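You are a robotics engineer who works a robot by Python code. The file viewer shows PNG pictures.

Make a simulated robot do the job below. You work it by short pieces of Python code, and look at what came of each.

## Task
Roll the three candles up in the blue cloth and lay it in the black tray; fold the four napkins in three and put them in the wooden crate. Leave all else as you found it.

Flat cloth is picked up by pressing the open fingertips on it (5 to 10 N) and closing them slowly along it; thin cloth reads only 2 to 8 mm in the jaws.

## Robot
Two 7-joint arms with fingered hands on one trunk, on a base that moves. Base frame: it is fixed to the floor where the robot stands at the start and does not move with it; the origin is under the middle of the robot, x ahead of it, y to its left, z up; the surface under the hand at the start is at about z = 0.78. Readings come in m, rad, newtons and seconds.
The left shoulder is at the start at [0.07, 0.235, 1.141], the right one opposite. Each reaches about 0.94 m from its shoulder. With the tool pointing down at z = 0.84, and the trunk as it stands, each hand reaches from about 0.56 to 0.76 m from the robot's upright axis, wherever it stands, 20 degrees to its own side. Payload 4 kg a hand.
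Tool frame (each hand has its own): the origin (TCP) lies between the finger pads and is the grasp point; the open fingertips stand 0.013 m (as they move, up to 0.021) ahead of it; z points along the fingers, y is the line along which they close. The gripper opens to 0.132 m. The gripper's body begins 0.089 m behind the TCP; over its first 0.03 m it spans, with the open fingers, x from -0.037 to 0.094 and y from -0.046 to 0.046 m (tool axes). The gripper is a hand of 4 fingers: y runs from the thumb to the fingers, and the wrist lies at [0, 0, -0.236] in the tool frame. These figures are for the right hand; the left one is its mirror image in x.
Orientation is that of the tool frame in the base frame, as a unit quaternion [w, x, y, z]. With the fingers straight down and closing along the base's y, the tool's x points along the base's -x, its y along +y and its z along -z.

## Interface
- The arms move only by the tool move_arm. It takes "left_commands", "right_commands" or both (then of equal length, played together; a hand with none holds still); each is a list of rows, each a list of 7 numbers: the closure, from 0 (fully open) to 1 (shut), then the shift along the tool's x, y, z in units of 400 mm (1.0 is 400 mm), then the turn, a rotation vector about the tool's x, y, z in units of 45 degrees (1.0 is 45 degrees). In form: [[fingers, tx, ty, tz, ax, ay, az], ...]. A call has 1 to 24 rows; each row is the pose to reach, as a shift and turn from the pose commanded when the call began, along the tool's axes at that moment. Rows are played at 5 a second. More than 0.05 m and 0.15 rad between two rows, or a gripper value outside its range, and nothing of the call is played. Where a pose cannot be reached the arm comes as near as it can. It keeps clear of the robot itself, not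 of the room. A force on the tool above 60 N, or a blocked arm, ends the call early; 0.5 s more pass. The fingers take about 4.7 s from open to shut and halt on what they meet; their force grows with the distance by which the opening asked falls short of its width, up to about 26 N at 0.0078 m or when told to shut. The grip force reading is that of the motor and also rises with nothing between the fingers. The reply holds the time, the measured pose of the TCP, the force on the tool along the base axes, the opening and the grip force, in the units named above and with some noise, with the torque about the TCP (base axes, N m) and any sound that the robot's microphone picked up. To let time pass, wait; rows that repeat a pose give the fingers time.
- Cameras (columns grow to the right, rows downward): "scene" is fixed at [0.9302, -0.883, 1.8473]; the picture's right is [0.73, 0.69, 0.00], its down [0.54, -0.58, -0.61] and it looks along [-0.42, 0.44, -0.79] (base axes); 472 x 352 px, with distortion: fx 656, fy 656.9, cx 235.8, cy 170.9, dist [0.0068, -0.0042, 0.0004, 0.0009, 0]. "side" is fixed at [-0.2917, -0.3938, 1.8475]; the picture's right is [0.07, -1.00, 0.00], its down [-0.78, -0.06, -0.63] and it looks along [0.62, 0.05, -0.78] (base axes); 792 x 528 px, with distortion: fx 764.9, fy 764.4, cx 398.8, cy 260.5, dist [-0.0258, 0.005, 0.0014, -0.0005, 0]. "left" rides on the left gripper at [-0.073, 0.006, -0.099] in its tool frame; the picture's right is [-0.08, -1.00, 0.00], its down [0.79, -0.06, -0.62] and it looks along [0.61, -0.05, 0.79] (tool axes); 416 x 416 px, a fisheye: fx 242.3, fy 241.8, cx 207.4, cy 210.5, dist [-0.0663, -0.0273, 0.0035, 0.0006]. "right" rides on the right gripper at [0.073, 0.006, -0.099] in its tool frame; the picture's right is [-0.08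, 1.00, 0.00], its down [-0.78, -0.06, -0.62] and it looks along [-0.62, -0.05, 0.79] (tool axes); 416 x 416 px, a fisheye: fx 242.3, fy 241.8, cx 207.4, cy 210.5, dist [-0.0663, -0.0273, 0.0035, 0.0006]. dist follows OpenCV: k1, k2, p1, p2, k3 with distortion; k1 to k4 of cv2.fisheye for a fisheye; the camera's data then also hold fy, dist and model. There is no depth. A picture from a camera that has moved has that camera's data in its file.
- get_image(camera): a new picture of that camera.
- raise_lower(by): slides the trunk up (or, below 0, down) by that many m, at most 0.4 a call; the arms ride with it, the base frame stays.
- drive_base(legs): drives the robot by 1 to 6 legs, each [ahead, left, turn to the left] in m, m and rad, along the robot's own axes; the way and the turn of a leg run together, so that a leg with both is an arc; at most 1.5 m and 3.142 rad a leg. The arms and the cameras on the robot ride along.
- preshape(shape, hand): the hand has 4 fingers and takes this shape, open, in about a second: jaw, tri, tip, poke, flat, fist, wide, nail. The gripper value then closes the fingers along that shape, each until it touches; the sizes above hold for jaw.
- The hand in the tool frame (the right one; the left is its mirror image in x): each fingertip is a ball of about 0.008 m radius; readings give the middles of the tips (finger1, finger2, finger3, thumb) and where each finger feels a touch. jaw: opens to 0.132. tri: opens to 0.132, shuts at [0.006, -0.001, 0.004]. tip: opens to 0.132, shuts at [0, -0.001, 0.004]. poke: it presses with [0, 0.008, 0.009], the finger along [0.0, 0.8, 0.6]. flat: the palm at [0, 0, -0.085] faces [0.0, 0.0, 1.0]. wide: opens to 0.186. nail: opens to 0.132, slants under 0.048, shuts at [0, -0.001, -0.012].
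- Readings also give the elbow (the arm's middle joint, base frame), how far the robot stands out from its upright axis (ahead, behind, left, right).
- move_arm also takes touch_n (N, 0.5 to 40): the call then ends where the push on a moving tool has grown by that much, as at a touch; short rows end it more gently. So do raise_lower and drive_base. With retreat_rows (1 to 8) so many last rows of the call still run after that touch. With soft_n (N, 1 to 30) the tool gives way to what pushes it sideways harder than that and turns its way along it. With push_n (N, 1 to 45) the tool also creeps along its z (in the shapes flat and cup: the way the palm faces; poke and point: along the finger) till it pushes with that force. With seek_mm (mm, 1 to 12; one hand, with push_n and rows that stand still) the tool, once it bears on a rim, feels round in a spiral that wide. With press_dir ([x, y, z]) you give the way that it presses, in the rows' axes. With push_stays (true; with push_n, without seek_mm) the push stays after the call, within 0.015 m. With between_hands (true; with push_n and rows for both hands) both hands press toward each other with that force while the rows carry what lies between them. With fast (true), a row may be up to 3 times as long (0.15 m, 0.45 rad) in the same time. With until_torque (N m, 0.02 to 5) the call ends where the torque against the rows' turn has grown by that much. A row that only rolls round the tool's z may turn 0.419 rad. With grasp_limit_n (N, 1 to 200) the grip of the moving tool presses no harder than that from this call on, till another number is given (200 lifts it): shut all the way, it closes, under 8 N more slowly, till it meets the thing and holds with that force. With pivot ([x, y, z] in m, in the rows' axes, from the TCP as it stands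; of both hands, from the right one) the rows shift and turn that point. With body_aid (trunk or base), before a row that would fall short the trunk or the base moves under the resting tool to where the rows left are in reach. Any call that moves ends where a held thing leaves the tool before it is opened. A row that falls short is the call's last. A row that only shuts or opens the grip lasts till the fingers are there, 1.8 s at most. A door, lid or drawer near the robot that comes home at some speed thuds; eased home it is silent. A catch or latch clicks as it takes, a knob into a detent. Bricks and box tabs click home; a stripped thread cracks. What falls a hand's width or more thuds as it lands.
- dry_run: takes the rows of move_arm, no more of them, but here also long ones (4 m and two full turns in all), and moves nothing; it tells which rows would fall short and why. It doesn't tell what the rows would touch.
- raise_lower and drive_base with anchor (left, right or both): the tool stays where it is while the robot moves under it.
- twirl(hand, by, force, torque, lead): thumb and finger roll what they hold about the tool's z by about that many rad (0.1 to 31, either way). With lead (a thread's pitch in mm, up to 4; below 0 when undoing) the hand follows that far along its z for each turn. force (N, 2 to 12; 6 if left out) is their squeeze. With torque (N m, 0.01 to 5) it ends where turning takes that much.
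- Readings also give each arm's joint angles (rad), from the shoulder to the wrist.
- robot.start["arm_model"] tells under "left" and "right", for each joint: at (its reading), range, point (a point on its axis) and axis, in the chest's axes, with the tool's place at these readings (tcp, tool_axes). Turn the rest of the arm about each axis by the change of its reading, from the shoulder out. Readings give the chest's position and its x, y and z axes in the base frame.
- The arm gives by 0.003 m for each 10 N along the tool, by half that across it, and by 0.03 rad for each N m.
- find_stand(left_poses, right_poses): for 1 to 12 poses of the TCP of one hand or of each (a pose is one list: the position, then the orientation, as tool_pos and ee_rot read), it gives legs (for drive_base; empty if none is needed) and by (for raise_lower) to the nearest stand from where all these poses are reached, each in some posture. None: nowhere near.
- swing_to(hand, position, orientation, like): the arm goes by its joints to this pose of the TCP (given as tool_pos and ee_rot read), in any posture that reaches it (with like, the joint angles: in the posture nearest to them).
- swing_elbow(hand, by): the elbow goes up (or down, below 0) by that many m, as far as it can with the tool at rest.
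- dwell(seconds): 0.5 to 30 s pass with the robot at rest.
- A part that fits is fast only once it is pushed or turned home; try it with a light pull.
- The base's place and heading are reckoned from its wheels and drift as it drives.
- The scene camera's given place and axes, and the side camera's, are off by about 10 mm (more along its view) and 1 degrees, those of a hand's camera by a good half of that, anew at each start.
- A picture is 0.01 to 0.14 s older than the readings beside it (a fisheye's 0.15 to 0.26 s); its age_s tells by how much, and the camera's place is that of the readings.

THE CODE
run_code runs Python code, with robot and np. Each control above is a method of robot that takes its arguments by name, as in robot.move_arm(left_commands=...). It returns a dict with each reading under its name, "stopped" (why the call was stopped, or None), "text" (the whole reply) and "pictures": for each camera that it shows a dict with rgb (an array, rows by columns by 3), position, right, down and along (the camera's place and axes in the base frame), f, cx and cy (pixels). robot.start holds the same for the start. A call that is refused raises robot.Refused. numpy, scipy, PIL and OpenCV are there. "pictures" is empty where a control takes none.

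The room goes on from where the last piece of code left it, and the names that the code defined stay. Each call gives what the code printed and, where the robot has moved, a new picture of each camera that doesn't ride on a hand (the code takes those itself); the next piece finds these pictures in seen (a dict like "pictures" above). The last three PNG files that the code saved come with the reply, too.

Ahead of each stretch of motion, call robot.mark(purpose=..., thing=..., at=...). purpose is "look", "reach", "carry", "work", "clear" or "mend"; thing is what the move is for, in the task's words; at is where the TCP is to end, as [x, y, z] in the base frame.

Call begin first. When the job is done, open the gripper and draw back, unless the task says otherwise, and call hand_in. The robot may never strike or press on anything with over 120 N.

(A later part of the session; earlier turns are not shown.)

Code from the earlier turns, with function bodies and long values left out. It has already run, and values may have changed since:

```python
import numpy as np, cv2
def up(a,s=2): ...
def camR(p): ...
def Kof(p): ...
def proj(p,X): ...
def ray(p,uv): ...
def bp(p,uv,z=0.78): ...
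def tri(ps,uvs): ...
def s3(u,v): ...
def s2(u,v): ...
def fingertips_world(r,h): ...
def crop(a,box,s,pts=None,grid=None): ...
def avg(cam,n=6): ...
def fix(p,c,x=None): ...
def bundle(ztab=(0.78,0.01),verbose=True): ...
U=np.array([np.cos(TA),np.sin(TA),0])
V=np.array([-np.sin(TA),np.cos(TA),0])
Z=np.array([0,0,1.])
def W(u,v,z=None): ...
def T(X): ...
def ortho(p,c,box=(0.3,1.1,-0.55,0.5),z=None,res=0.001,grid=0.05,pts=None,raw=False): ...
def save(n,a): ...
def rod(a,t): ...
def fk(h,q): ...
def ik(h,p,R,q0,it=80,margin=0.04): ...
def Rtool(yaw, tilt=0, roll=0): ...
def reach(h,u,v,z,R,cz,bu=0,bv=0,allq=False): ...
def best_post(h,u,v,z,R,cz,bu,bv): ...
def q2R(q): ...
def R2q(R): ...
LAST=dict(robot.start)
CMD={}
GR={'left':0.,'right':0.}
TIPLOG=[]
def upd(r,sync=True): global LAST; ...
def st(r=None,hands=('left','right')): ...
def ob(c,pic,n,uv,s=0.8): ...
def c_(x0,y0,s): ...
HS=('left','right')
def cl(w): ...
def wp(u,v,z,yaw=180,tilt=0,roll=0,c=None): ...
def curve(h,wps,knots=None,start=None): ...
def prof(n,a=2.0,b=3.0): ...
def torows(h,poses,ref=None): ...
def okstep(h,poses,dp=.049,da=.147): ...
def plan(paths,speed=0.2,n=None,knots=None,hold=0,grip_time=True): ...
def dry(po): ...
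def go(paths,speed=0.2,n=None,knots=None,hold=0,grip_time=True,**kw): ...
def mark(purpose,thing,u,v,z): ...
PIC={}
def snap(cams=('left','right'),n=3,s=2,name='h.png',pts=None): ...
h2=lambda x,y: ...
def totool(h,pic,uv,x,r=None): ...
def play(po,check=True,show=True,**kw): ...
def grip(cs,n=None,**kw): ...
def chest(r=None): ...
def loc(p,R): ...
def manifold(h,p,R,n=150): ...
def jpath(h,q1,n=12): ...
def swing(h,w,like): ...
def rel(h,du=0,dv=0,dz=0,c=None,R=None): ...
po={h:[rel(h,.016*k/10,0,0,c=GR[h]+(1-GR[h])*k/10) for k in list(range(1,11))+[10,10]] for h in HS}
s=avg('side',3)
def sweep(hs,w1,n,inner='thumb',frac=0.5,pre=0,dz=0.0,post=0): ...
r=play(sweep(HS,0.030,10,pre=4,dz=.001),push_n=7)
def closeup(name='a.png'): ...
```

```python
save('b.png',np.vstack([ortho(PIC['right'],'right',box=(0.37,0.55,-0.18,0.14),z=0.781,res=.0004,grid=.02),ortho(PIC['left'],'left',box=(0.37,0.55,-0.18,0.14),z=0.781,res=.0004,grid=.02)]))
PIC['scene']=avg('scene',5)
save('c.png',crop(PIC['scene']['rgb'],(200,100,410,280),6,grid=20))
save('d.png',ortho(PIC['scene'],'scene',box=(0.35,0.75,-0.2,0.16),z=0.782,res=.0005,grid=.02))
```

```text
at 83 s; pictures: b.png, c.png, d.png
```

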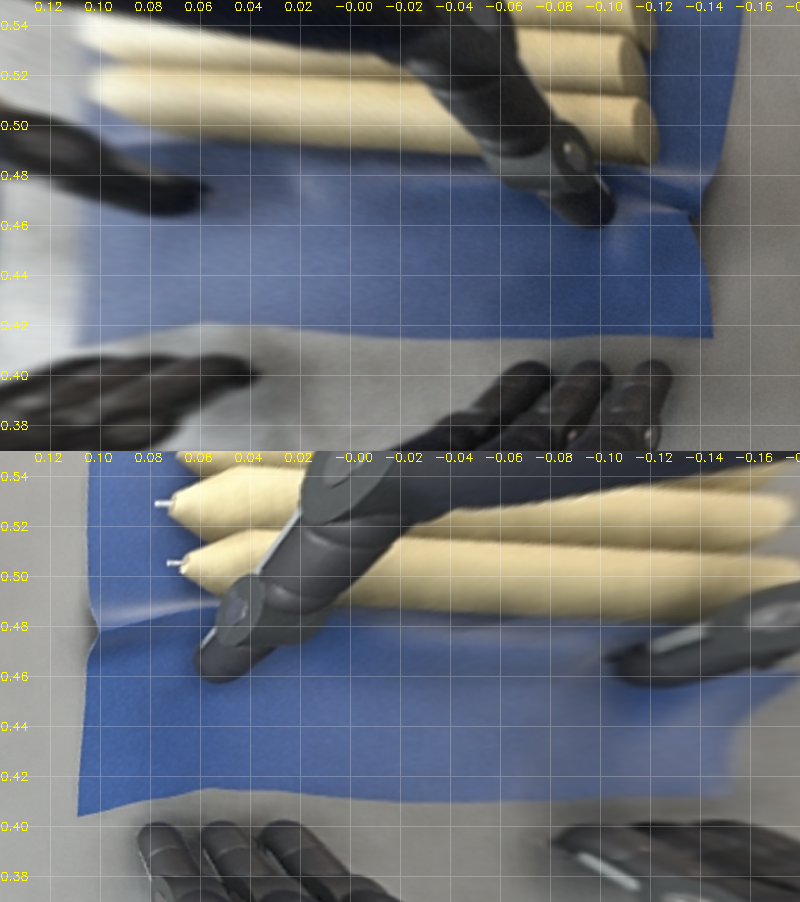

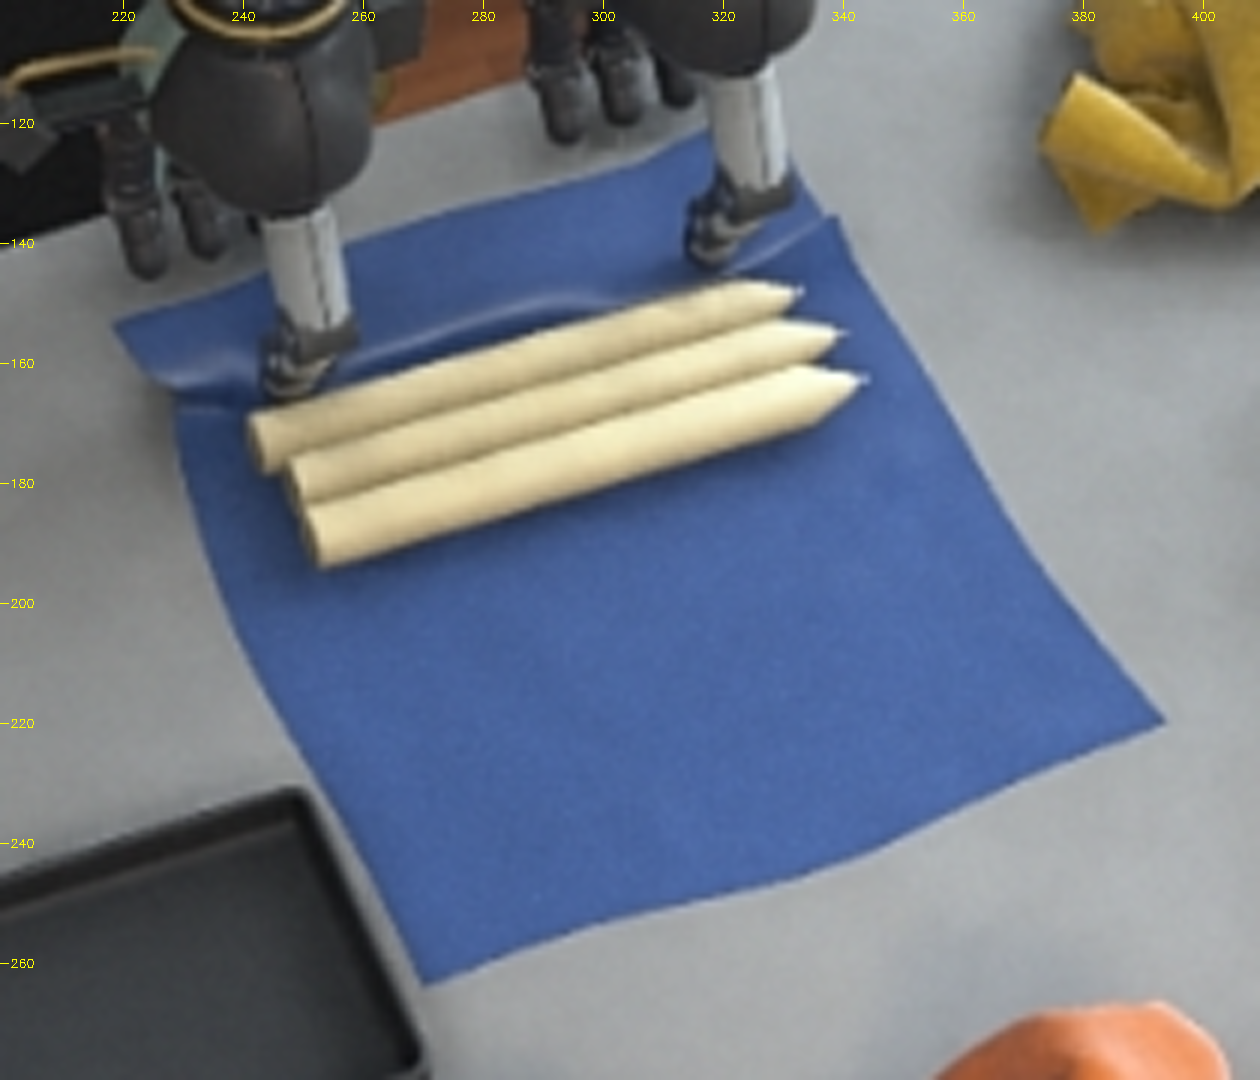

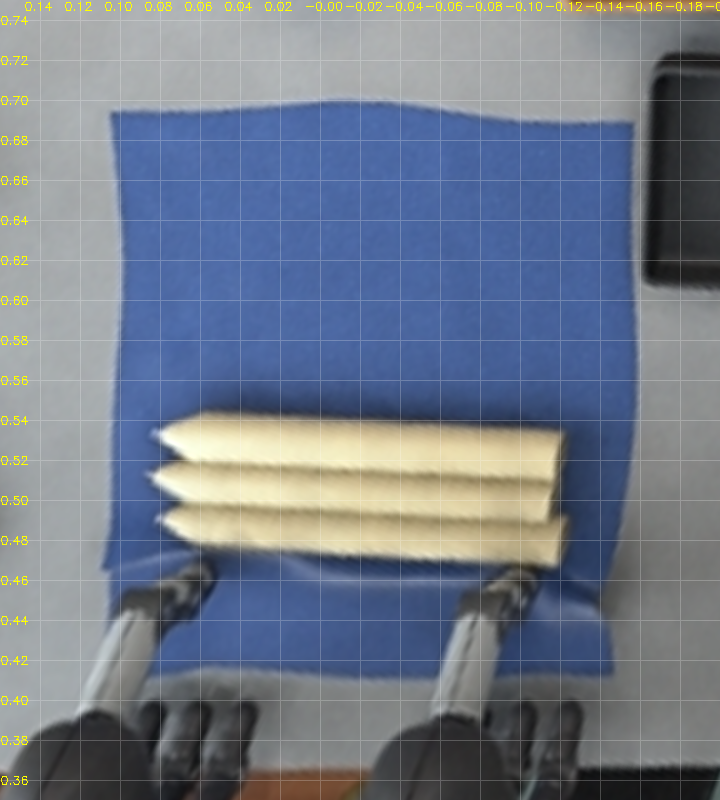

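```python
for h in HS: GR[h]=cl(.048)
po={}
for h in HS:
    p=T(CMD[h][0]); po[h]=[wp(p[0],p[1],p[2],tilt=-3,c=GR[h])]+[wp(p[0],p[1],p[2],tilt=-4.5,c=GR[h])]*5
r=play(po,push_n=8)
def tips(r=None):
    r=r or LAST
    for h in HS: print('   tips',h,T(fingertips_world(r,h)).round(4)[:,[0,2]].tolist())
tips()
r=play(sweep(HS,0.022,9,frac=.3,dz=.0015),push_n=8,grasp_limit_n=12); tips()
closeup()
```

```text
rows 6
t 84.5 stopped None {'left_touch': [None, None, None, [0.0015, -0.0379, 0.0139]]}
  left T [0.4307, 0.0579, 0.7964] y [-1.0, -0.0, 0.06] z [-0.06, -0.0, -1.0] F [1.0, 1.5, 8.1] w 0.048 gf 0.2 elb [0.53, 0.29, 1.25] q [1.37, 0.39, -2.2, 2.09, -1.02, -0.44, 0.05]
  right T [0.4339, -0.1014, 0.7966] y [-1.0, 0.0, 0.06] z [-0.06, -0.0, -1.0] F [1.2, -0.2, 7.4] w 0.0477 gf 0.1 elb [0.54, -0.35, 1.22] q [1.28, 0.26, -2.06, 1.99, -1.15, -0.42, 0.12]
   tips left [[0.3988, 0.7929], [0.3987, 0.7932], [0.3988, 0.7939], [0.4641, 0.7905]]
   tips right [[0.4014, 0.7939], [0.4018, 0.7932], [0.4022, 0.794], [0.4683, 0.7901]]
rows 9
t 88.0 stopped None {'left_touch': [None, None, None, [0.0011, -0.0145, 0.0126]], 'right_touch': [None, None, None, [0.0002, -0.018, 0.0133]]}
  left T [0.4351, 0.0576, 0.7932] y [-1.0, 0.0, 0.08] z [-0.08, -0.0, -1.0] F [-2.1, 0.6, 10.7] w 0.0208 gf 0.0 elb [0.53, 0.29, 1.25] q [1.37, 0.39, -2.19, 2.06, -1.01, -0.41, 0.02]
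  right T [0.4385, -0.1008, 0.7941] y [-1.0, -0.0, 0.08] z [-0.08, 0.0, -1.0] F [-2.9, -0.9, 12.3] w 0.0214 gf 0.1 elb [0.54, -0.35, 1.22] q [1.28, 0.27, -2.05, 1.96, -1.14, -0.39, 0.08]
   tips left [[0.416, 0.7895], [0.4174, 0.7894], [0.4168, 0.7897], [0.4488, 0.791]]
   tips right [[0.4194, 0.7888], [0.4192, 0.7908], [0.4193, 0.7898], [0.4549, 0.791]]
at 89 s; pictures: scene, side, a.png
```

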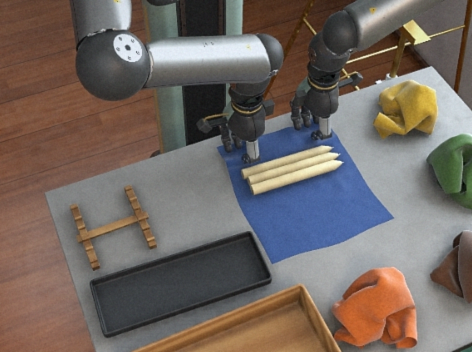

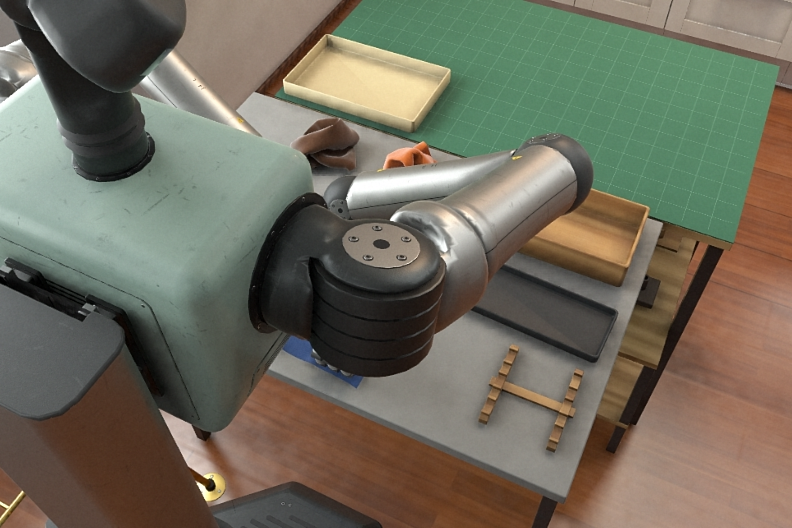

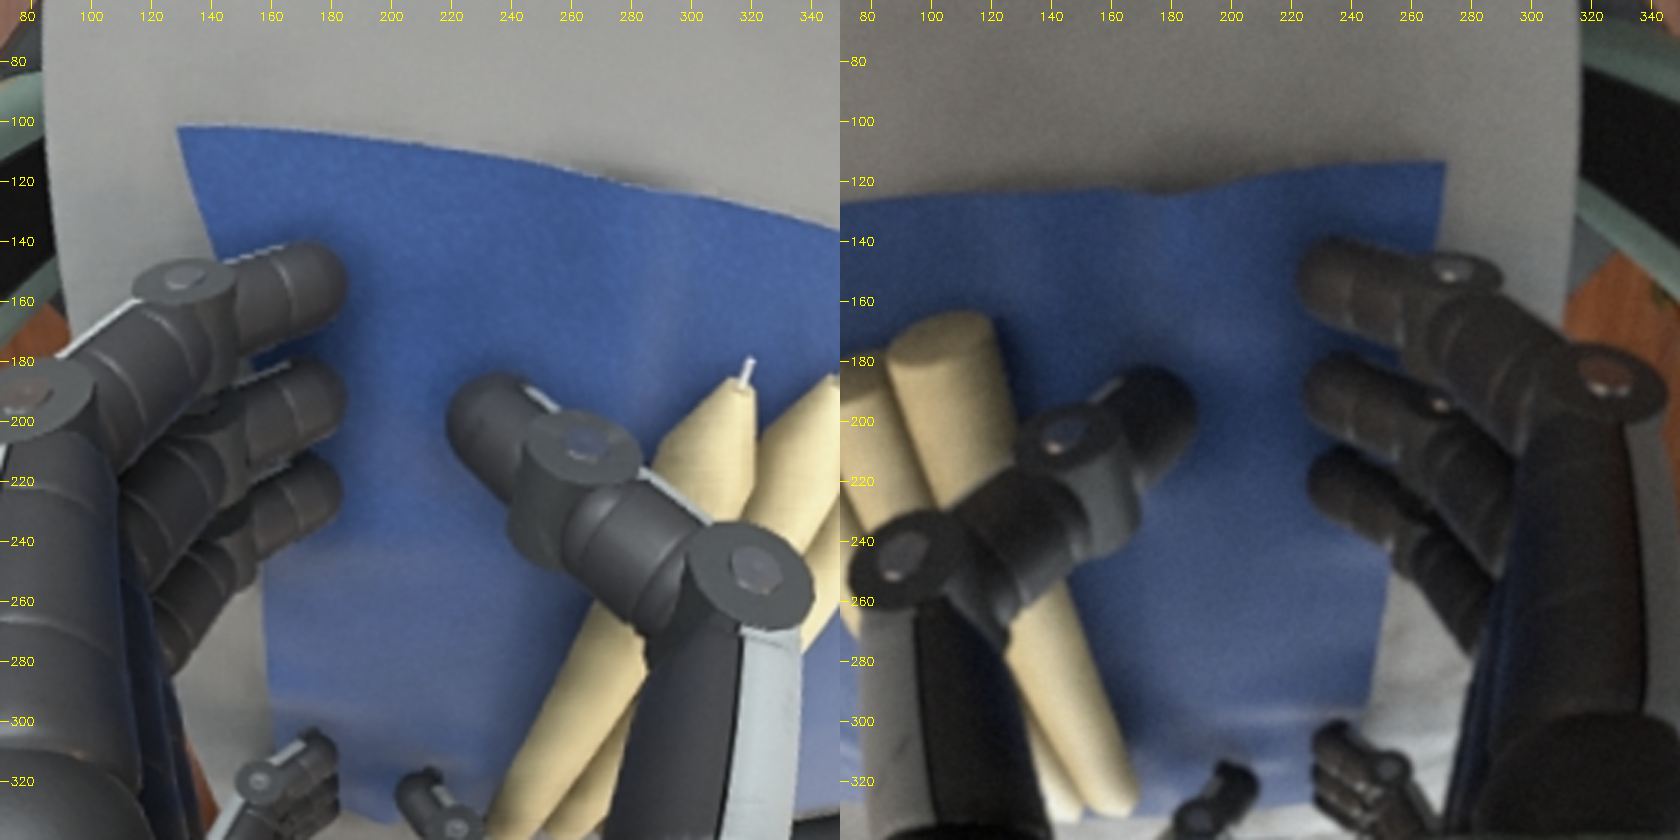

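```python
save('b.png',np.vstack([ortho(PIC['right'],'right',box=(0.37,0.55,-0.18,0.14),z=0.781,res=.0004,grid=.02),ortho(PIC['left'],'left',box=(0.37,0.55,-0.18,0.14),z=0.781,res=.0004,grid=.02)]))
import collections
for h in HS:
    L=[t for t in TIPLOG if t[0]==h]
    d=collections.defaultdict(list)
    for t in L: d[round(t[3],2)].append(t[4])
    for w in sorted(d): a=np.mean(d[w],0); print(h,w,len(d[w]),(a[:,1:]*1000).round(1).tolist())
```

```text
left 0.01 1 [[9.1, 3.2], [11.6, 4.4], [10.2, 4.3], [-9.0, 2.0]]
left 0.02 1 [[18.8, 5.1], [17.4, 5.1], [18.0, 4.9], [-13.8, 1.2]]
left 0.03 2 [[23.8, 4.6], [24.4, 5.1], [24.6, 4.8], [-25.1, 2.9]]
left 0.05 26 [[33.0, 5.1], [32.6, 5.3], [33.3, 4.3], [-33.8, 3.2]]
left 0.06 1 [[38.2, 6.4], [38.3, 5.6], [37.7, 5.0], [-39.5, 3.8]]
left 0.13 2 [[74.1, 5.2], [74.3, 4.3], [74.6, 5.4], [-76.5, 3.7]]
right 0.01 1 [[6.5, 2.0], [10.2, 3.0], [5.9, 2.5], [-3.6, -1.5]]
right 0.02 11 [[15.0, 4.9], [15.0, 4.8], [14.8, 5.2], [-18.2, 2.8]]
right 0.03 4 [[23.7, 5.5], [23.8, 5.9], [23.8, 5.1], [-25.4, 3.3]]
right 0.04 8 [[27.0, 5.4], [26.4, 5.8], [26.7, 5.7], [-28.1, 3.0]]
right 0.05 2 [[31.9, 4.8], [31.7, 5.2], [31.6, 4.8], [-34.0, 4.0]]
right 0.06 2 [[38.9, 5.3], [38.1, 4.9], [38.2, 4.4], [-39.8, 4.0]]
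right 0.07 1 [[42.7, 5.3], [42.1, 5.2], [42.2, 5.0], [-45.2, 3.1]]
right 0.08 1 [[46.6, 6.0], [47.1, 5.2], [46.4, 6.5], [-48.2, 4.1]]
right 0.1 1 [[57.8, 6.6], [58.4, 4.4], [58.0, 6.2], [-60.6, 3.2]]
right 0.13 2 [[74.3, 5.4], [73.3, 5.1], [74.9, 5.4], [-74.3, 5.0]]
at 89 s; pictures: b.png
```

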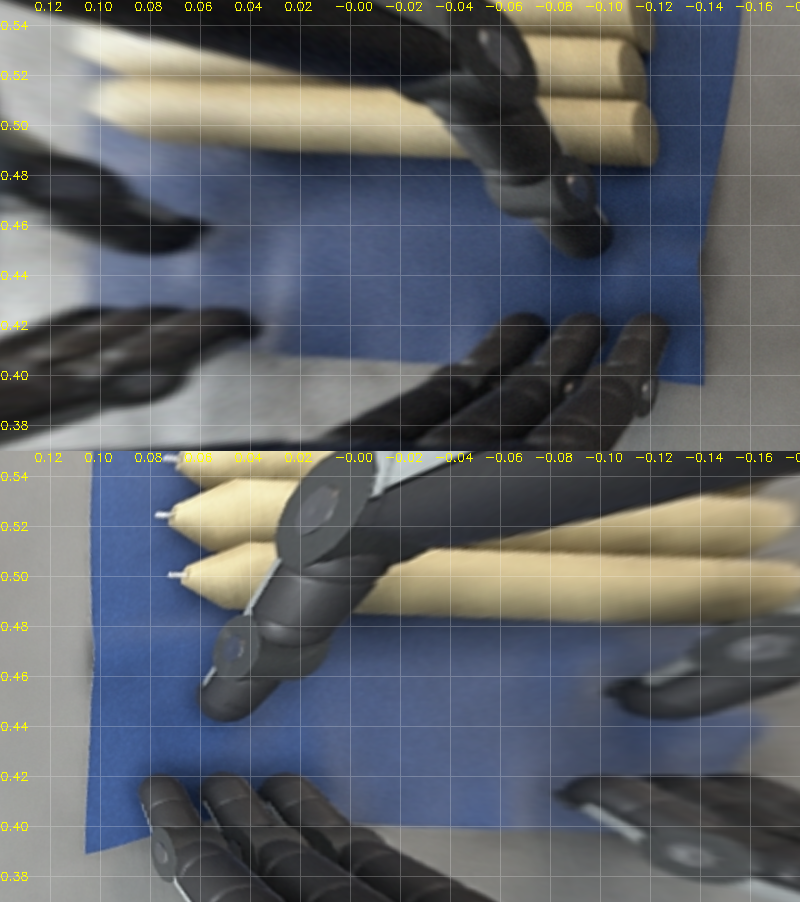

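```python
mark('mend','blue cloth',0.4355,-0.102,0.794)
go({'right':[wp(0.4385,-0.101,0.804,tilt=-3.5),wp(0.4358,-0.102,0.804,tilt=-1.5,c=cl(.0455)),wp(0.4358,-0.102,0.797,tilt=-1.5)],
    'left':[wp(0.4351,0.058,0.804,tilt=-3.5),wp(0.4335,0.058,0.804,tilt=-1.5,c=cl(.0455)),wp(0.4335,0.058,0.797,tilt=-1.5)]},n=9,knots=[.2,.85,1],show=False)
r=play({h:[rel(h)]*4 for h in HS},push_n=8); tips()
r=play(sweep(HS,0.020,12,frac=.5,dz=.001),push_n=8,grasp_limit_n=12); tips()
closeup()
```

```text
rows 4
t 92.1 stopped None {}
  left T [0.4352, 0.0586, 0.7949] y [-1.0, 0.0, 0.02] z [-0.02, 0.01, -1.0] F [-1.6, 0.5, 7.7] w 0.0443 gf 0.0 elb [0.53, 0.29, 1.24] q [1.37, 0.38, -2.2, 2.1, -1.03, -0.49, 0.07]
  right T [0.4363, -0.1019, 0.795] y [-1.0, 0.0, 0.02] z [-0.02, 0.0, -1.0] F [-1.2, -1.1, 7.7] w 0.0456 gf 0.0 elb [0.54, -0.35, 1.22] q [1.28, 0.26, -2.06, 2.0, -1.15, -0.47, 0.13]
   tips left [[0.4045, 0.7901], [0.4054, 0.7902], [0.404, 0.79], [0.4675, 0.7916]]
   tips right [[0.4062, 0.7901], [0.405, 0.7906], [0.4055, 0.7907], [0.469, 0.7914]]
rows 12
t 95.0 stopped None {'left_touch': [[-0.0201, 0.0119, 0.0133], [0.003, 0.012, 0.0135], [0.0259, 0.0128, 0.013], None]}
  left T [0.4463, 0.0581, 0.7925] y [-1.0, 0.0, 0.03] z [-0.03, 0.0, -1.0] F [-2.5, 1.4, 9.6] w 0.0167 gf 3.1 elb [0.53, 0.29, 1.25] q [1.37, 0.39, -2.19, 2.06, -1.02, -0.45, 0.02]
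  right T [0.4485, -0.102, 0.7923] y [-1.0, -0.0, 0.03] z [-0.03, 0.0, -1.0] F [-0.9, 0.1, 3.0] w 0.0177 gf 3.6 elb [0.54, -0.35, 1.22] q [1.28, 0.27, -2.06, 1.96, -1.14, -0.44, 0.09]
   tips left [[0.4321, 0.789], [0.4326, 0.7888], [0.4311, 0.7893], [0.458, 0.791]]
   tips right [[0.4345, 0.789], [0.4347, 0.7887], [0.4332, 0.7899], [0.4586, 0.7917]]
at 95 s; pictures: scene, side, a.png
```

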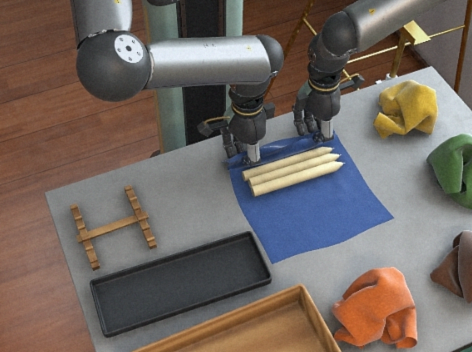

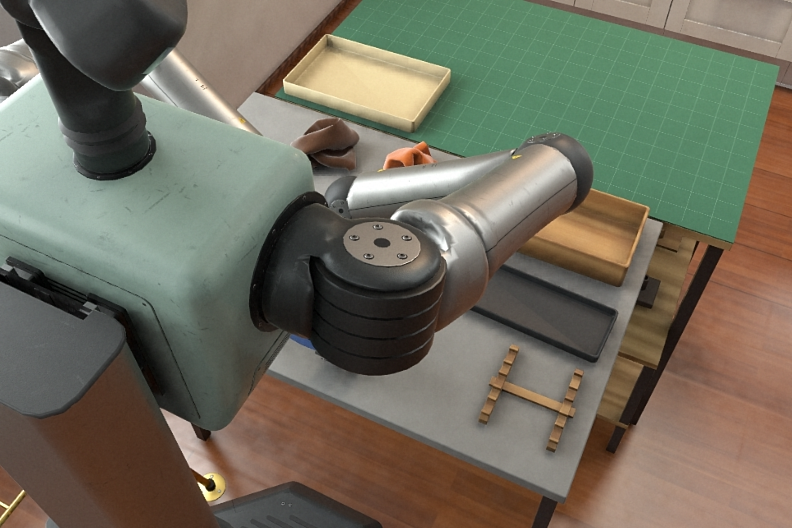

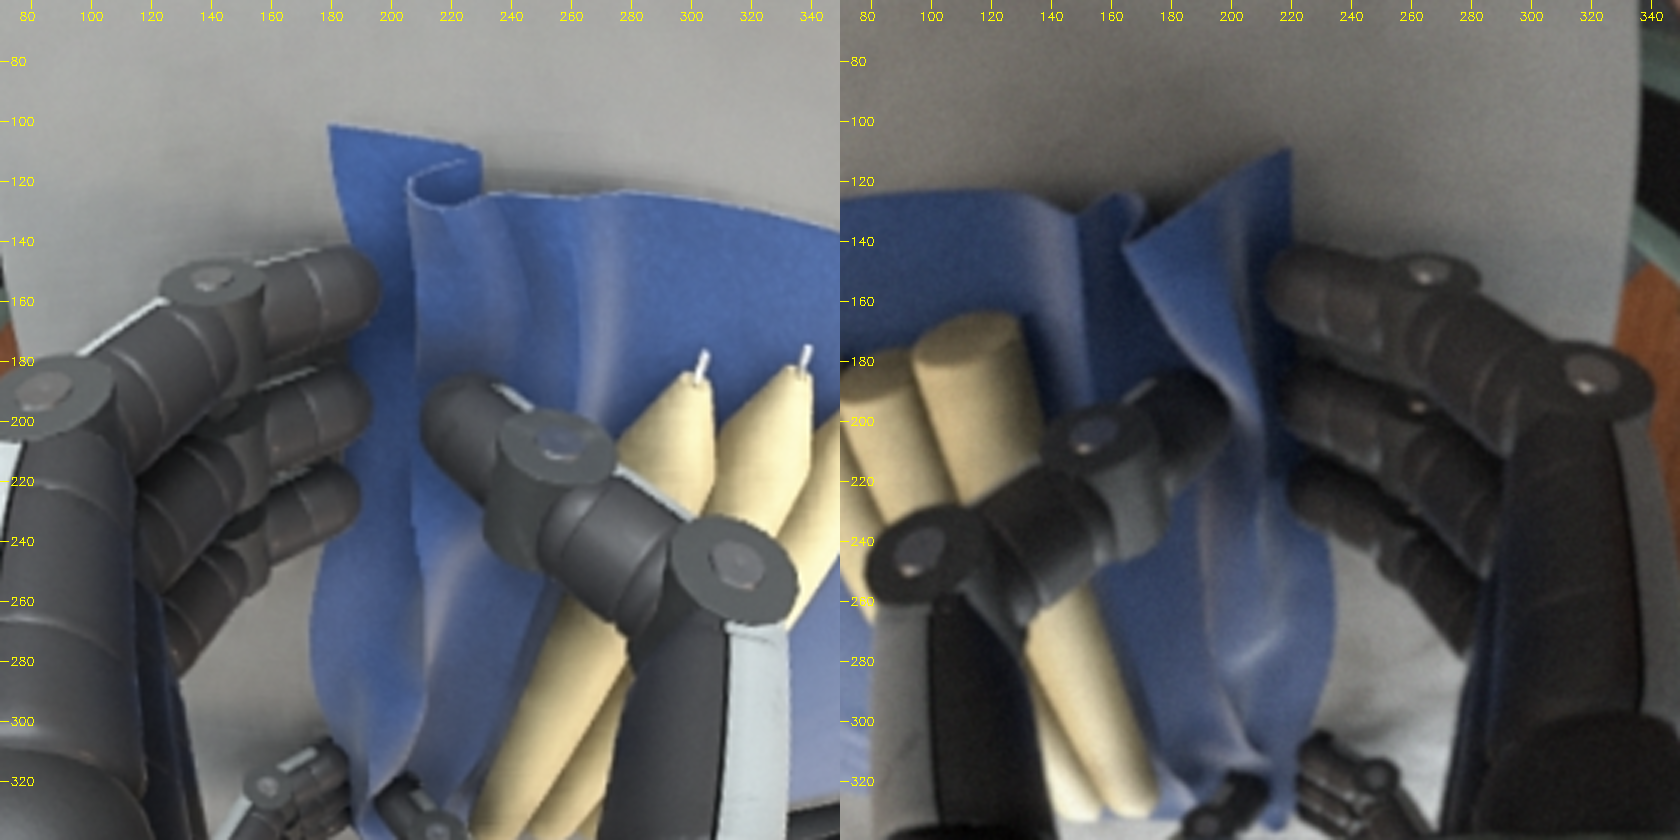

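```python
mark('work','blue cloth',0.45,-0.102,0.80)
r=play(sweep(HS,0.0,7,frac=.15,dz=.001,post=2),push_n=6,grasp_limit_n=200); tips()
closeup()
```

```text
rows 9
t 98.8 stopped None {'left_touch': [None, [0.0036, 0.0116, 0.0137], None, None], 'right_touch': [None, [-0.001, 0.0111, 0.0147], None, None]}
  left T [0.4513, 0.0576, 0.7943] y [-1.0, 0.0, 0.03] z [-0.03, 0.0, -1.0] F [-0.5, -1.9, 7.1] w 0.0 gf 25.9 elb [0.53, 0.29, 1.25] q [1.38, 0.39, -2.19, 2.06, -1.02, -0.44, 0.02]
  right T [0.453, -0.1015, 0.7933] y [-1.0, -0.0, 0.03] z [-0.03, 0.0, -1.0] F [-0.5, 1.2, 4.6] w 0.004 gf 25.9 elb [0.54, -0.35, 1.22] q [1.29, 0.27, -2.05, 1.96, -1.14, -0.43, 0.08]
   tips left [[0.4545, 0.7944], [0.4386, 0.7897], [0.448, 0.7921], [0.4504, 0.7945]]
   tips right [[0.456, 0.7927], [0.4402, 0.7883], [0.4498, 0.7918], [0.4592, 0.7928]]
at 99 s; pictures: scene, side, a.png
```

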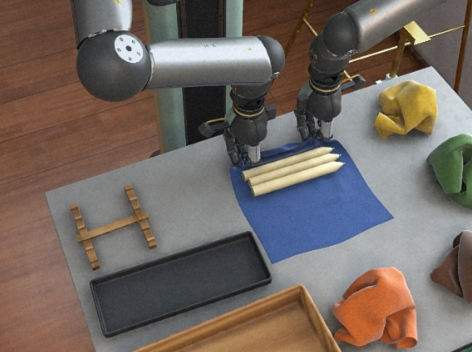

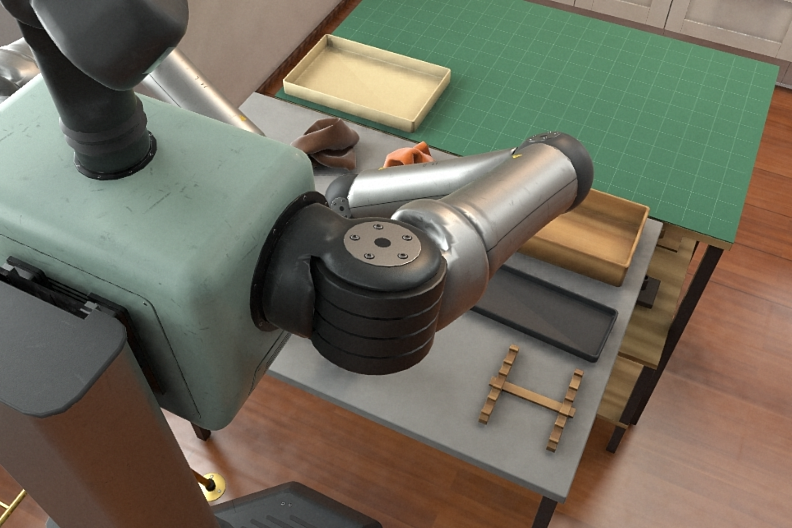

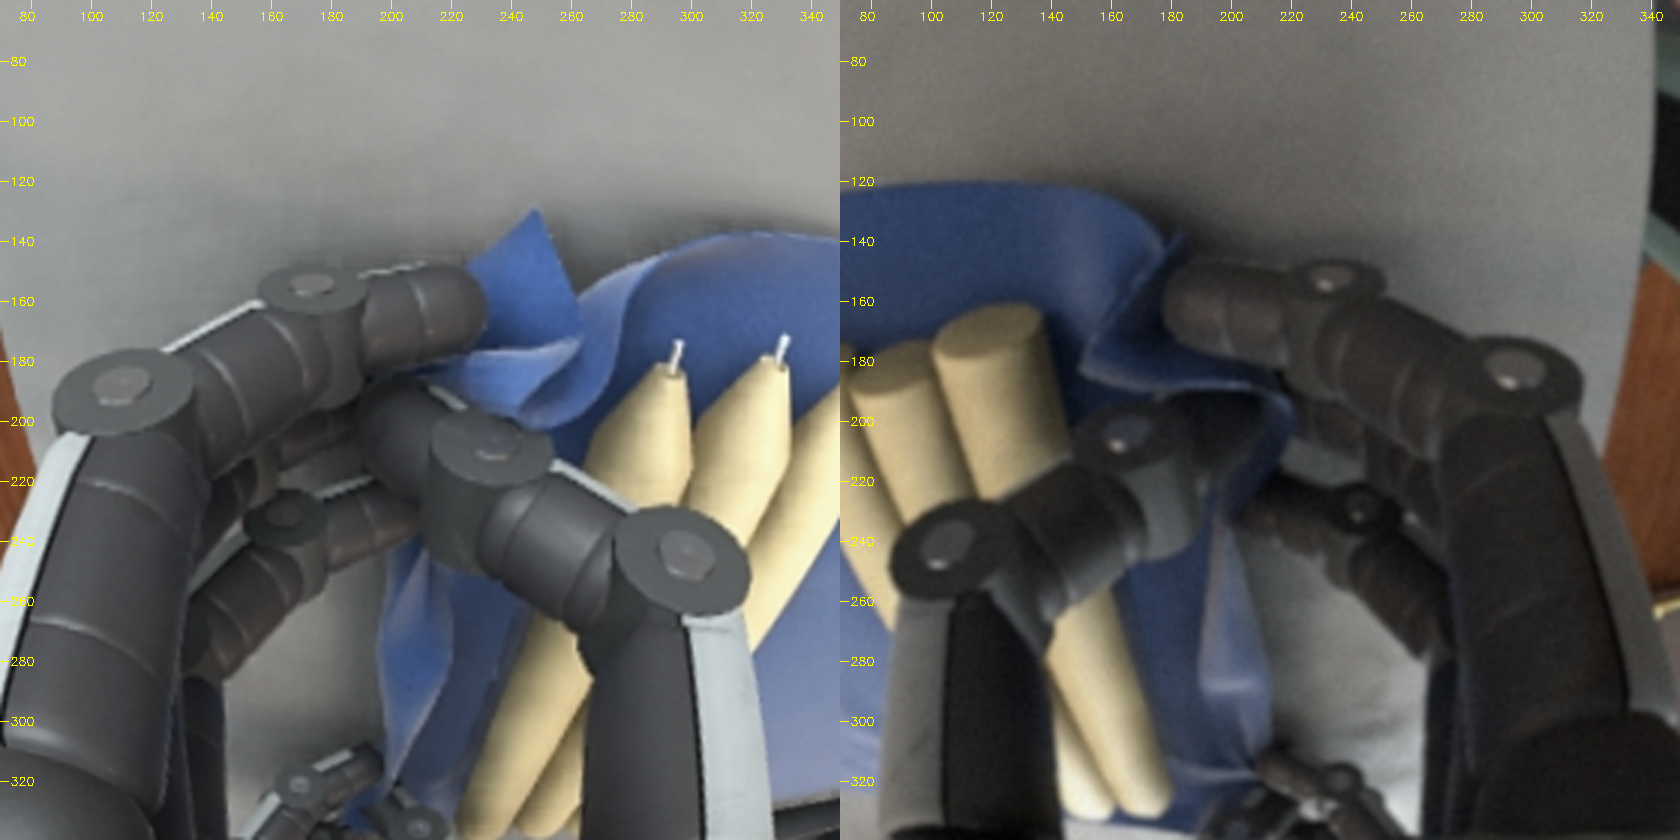

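```python
mark('work','blue cloth',0.531,-0.102,0.823)
pa={}
for h,v,o in(('right',-0.102,0),('left',0.058,-.001)):
    pa[h]=[wp(0.459+o,v,0.811,tilt=-3),wp(0.484+o,v,0.825,tilt=-7),wp(0.512+o,v,0.826,tilt=-12),wp(0.531+o,v,0.824,tilt=-15)]
go(pa,n=13)
closeup()
PIC['scene']=avg('scene',4); save('c.png',crop(PIC['scene']['rgb'],(200,100,410,280),5,grid=20))
```

```text
>> ['stopped in row 4 (left hand): the held thing left the tool; the commanded pose is now the measured one']
rows 13
t 99.9 stopped stopped in row 4 (left hand): the held thing left the tool; the commanded pose is now the measured one {}
  right T [0.463, -0.1028, 0.8129] y [-1.0, 0.01, 0.07] z [-0.07, -0.0, -1.0] F [-0.4, 0.4, -0.4] w 0.0 gf 26.5 elb [0.54, -0.36, 1.23] q [1.33, 0.29, -2.01, 1.97, -1.18, -0.35, 0.09]
  left T [0.4617, 0.0596, 0.8126] y [-1.0, 0.0, 0.06] z [-0.06, -0.0, -1.0] F [-0.4, 0.6, 0.3] w 0.0 gf 25.8 elb [0.53, 0.3, 1.26] q [1.42, 0.42, -2.15, 2.06, -1.04, -0.35, 0.01]
at 100 s; pictures: scene, side, a.png, c.png
```

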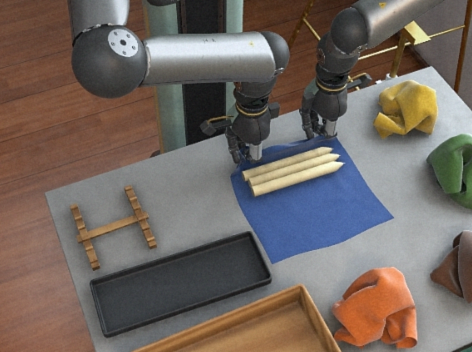

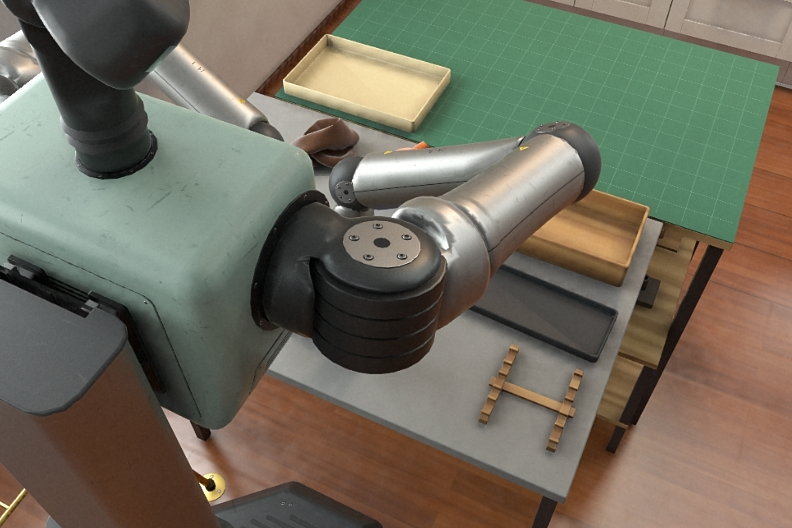

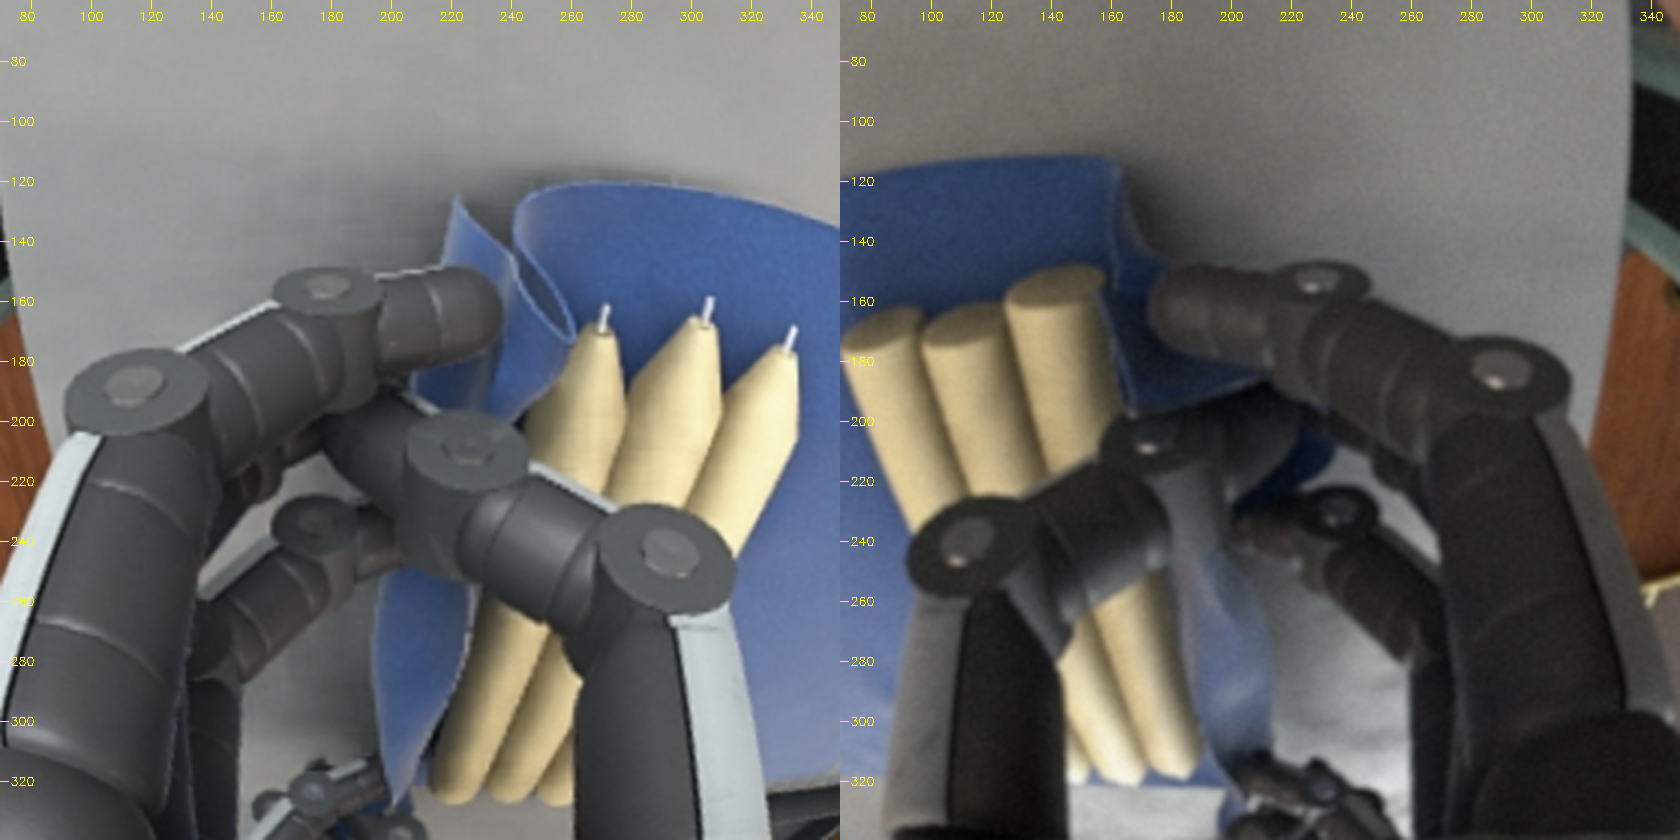

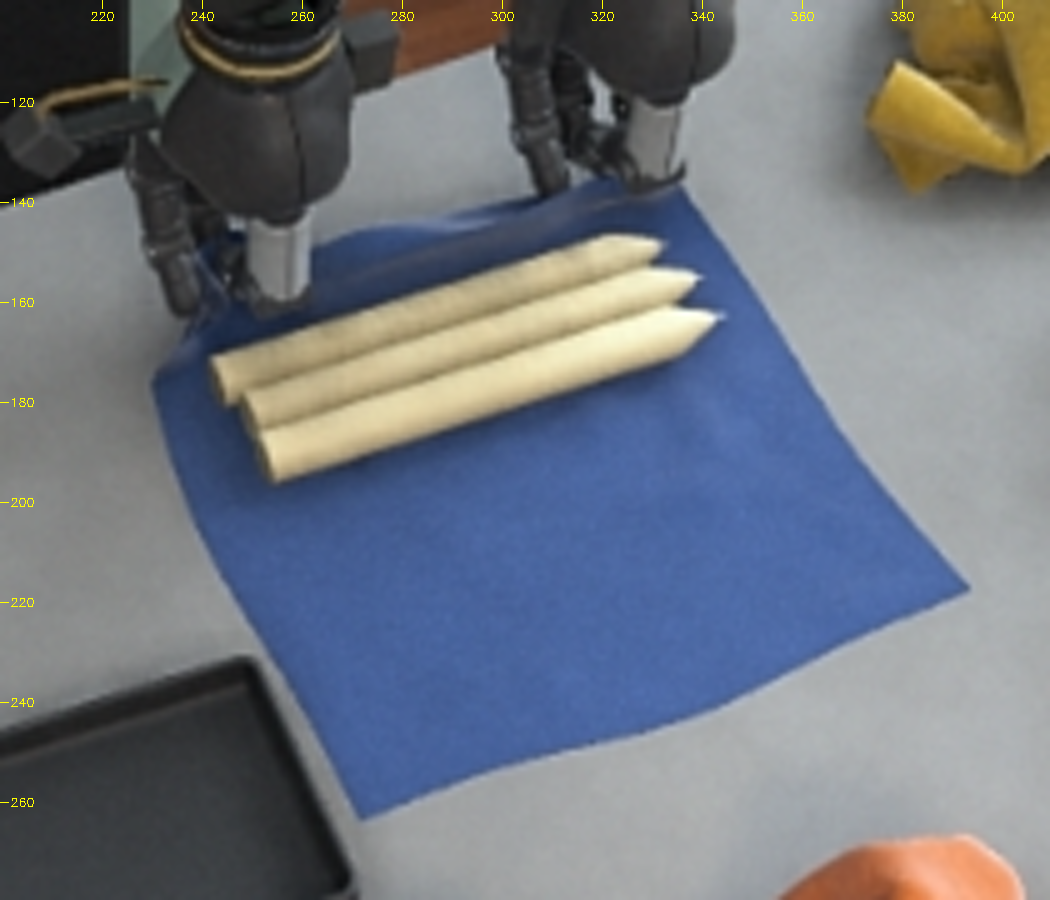

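```python
def gam(a,g=.6): return (255*(a/255.)**g).astype(np.uint8)
snap(n=8,name=None)
save('a.png',np.hstack([gam(crop(PIC['left']['rgb'],(150,110,290,340),5,grid=20)),gam(crop(PIC['right']['rgb'],(130,110,270,340),5,grid=20),.5)]))
PIC['scene']=avg('scene',10); save('c.png',gam(crop(PIC['scene']['rgb'],(220,110,350,190),10,grid=20),.7))
print(LAST['left_fingertips'],LAST['right_fingertips'])
```

```text
[[-0.0229, -0.0061, -0.0007], [0.0, 0.0123, 0.0067], [0.0218, -0.0035, -0.0009], [0.0001, 0.0063, -0.0031]] [[0.0229, -0.005, -0.0015], [0.0005, 0.0144, 0.0068], [-0.0221, -0.003, -0.0002], [0.0, 0.0013, -0.0016]]
at 100 s; pictures: a.png, c.png
```

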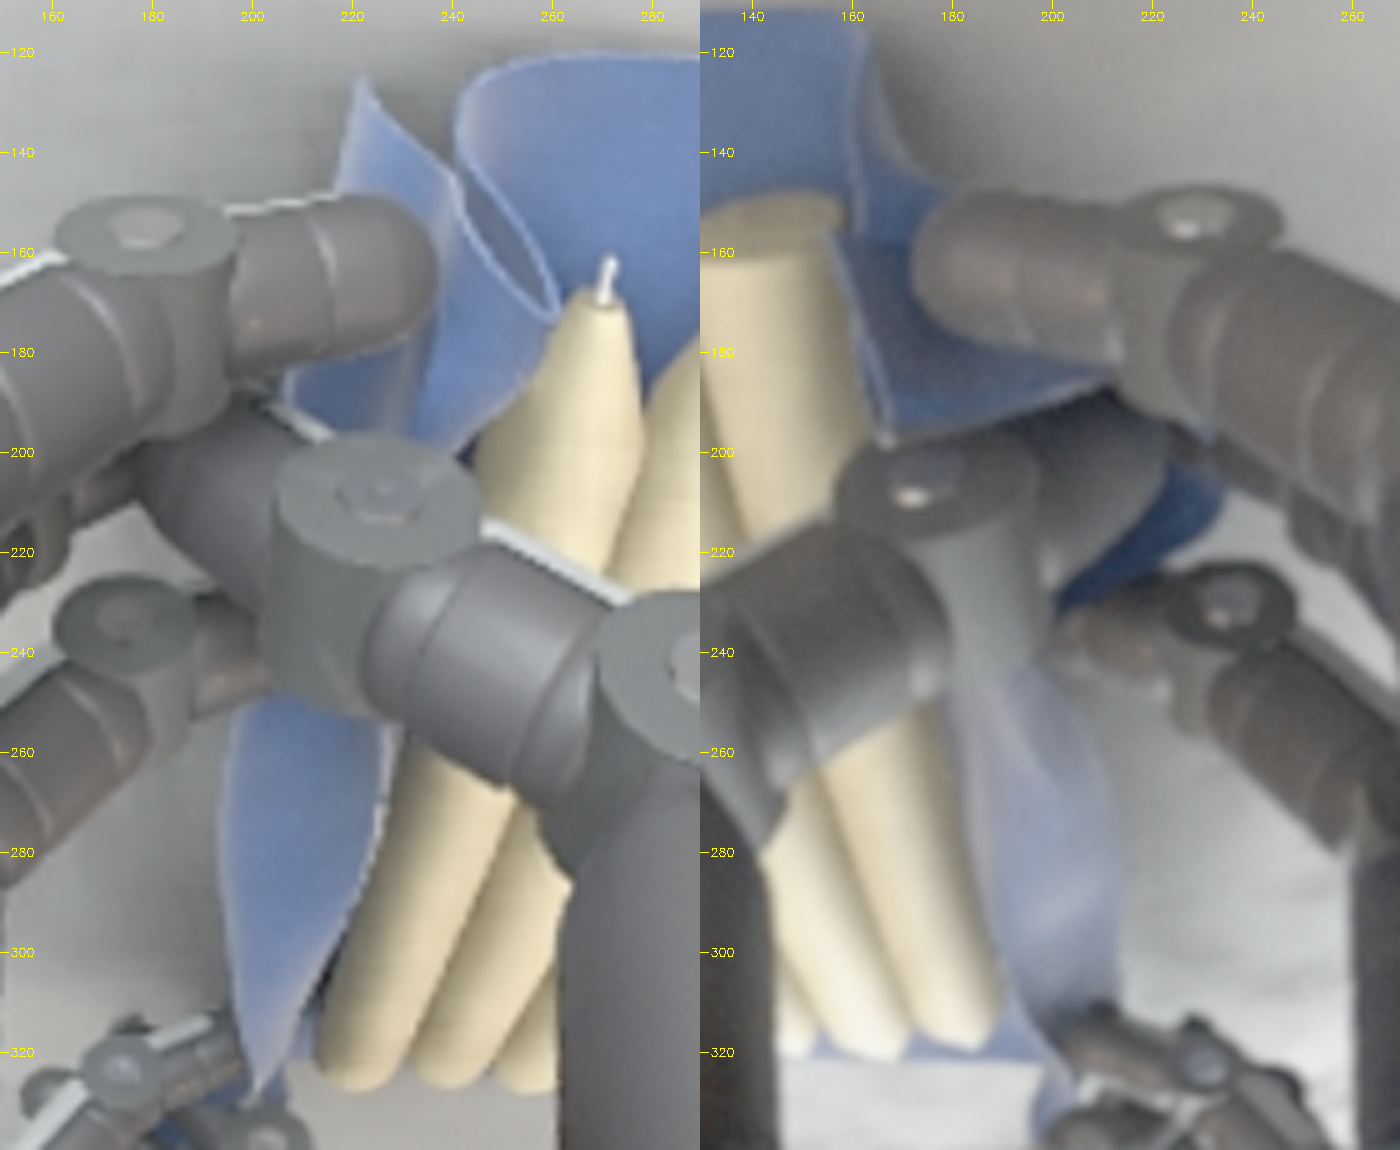

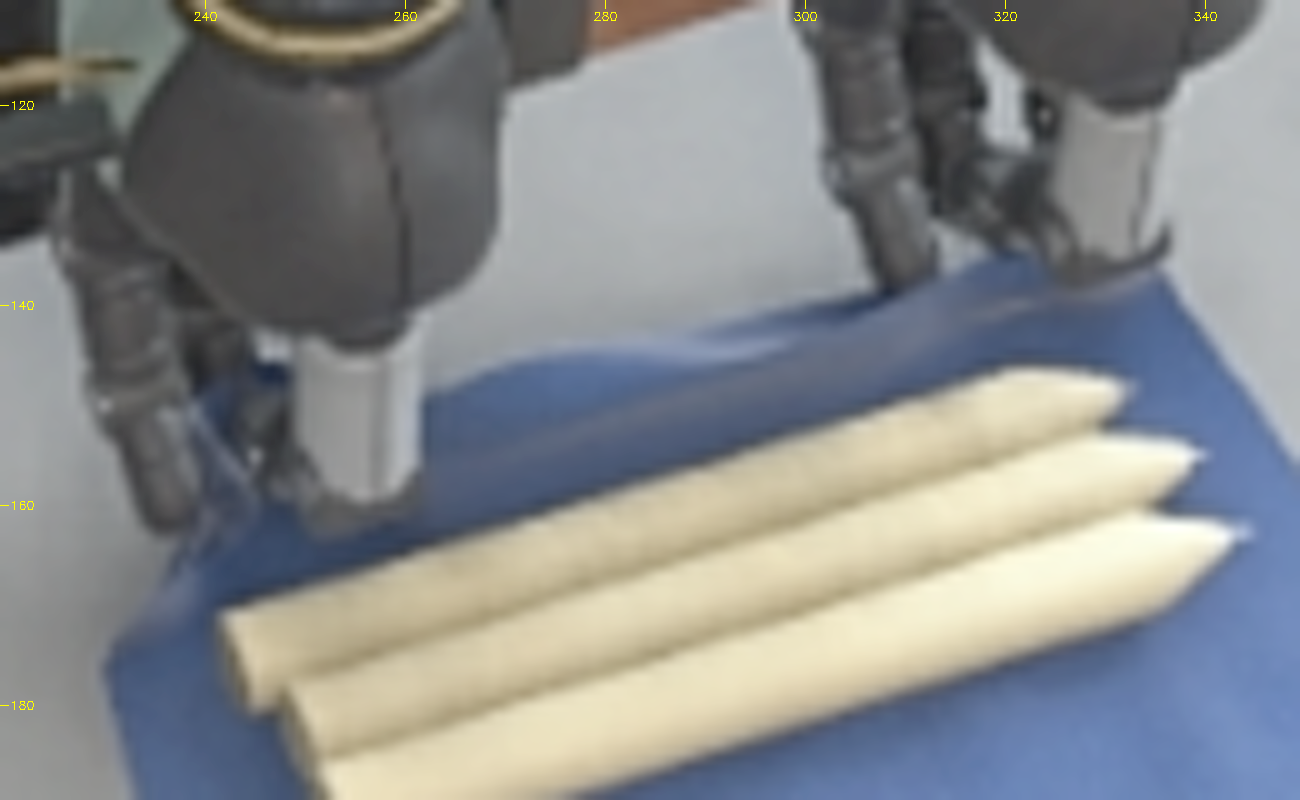

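```python
def onplane(c,uv,axis,val,pic=None):
    q=fix(pic or PIC[c],c); o=T(q['position']); d=T(ray(q,uv)); i='uvz'.index(axis)
    return o+d*((val-o[i])/d[:,i])[:,None]
e=[(290,121),(260,121),(243,130),(243,142),(255,157),(261,173),(248,163),(241,147),(222,125)]
for v in(.103,.097): print(onplane('left',e,'v',v).round(4)[:,[0,2]].tolist())
print('table check',onplane('left',[(290,121),(340,133)],'z',.781).round(4))
print('wicks',onplane('left',[(270,167),(305,165),(332,177)],'z',.792).round(4))
print('butts',onplane('right',[(141,154),(112,168),(85,169)],'z',.792).round(4))
tips()
```

```text
[[0.5038, 0.7884], [0.4844, 0.8008], [0.4743, 0.8201], [0.4733, 0.8347], [0.4765, 0.8469], [0.4771, 0.8575], [0.4737, 0.8521], [0.4723, 0.8399], [0.4653, 0.8168]]
[[0.5115, 0.764], [0.4884, 0.7789], [0.4765, 0.8018], [0.4753, 0.8191], [0.479, 0.8335], [0.4798, 0.8462], [0.4758, 0.8397], [0.474, 0.8252], [0.4658, 0.7978]]
table check [[0.5062 0.1012 0.781 ]
 [0.5424 0.1018 0.781 ]]
wicks [[0.497  0.0733 0.792 ]
 [0.5186 0.0785 0.792 ]
 [0.5403 0.0739 0.792 ]]
butts [[ 0.4957 -0.1253  0.792 ]
 [ 0.5163 -0.1196  0.792 ]
 [ 0.5355 -0.1228  0.792 ]]
   tips left [[0.4678, 0.8129], [0.449, 0.8067], [0.4652, 0.8133], [0.4556, 0.8161]]
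   tips right [[0.468, 0.8142], [0.4482, 0.8071], [0.4662, 0.8128], [0.4618, 0.8146]]
at 100 s; pictures: none, as the robot has not moved
```

```python
mark('mend','blue cloth',0.463,0.064,0.798)
GR['left']=1.0
go({'left':[wp(0.463,0.061,0.824,tilt=-2,c=cl(.008)),wp(0.480,0.068,0.824,tilt=-2,c=cl(.030)),wp(0.480,0.068,0.8115,tilt=-2,c=cl(.030))]},n=10,knots=[.2,.75,1],grasp_limit_n=7)
closeup('a.png')
```

```text
rows 10
t 102.6 stopped None {}
  left T [0.4801, 0.0675, 0.8123] y [-1.0, 0.0, 0.04] z [-0.04, 0.0, -1.0] F [-0.0, 0.1, 2.8] w 0.0304 gf 0.1 elb [0.53, 0.31, 1.27] q [1.43, 0.44, -2.15, 2.05, -1.04, -0.36, -0.04]
at 103 s; pictures: scene, side, a.png
```

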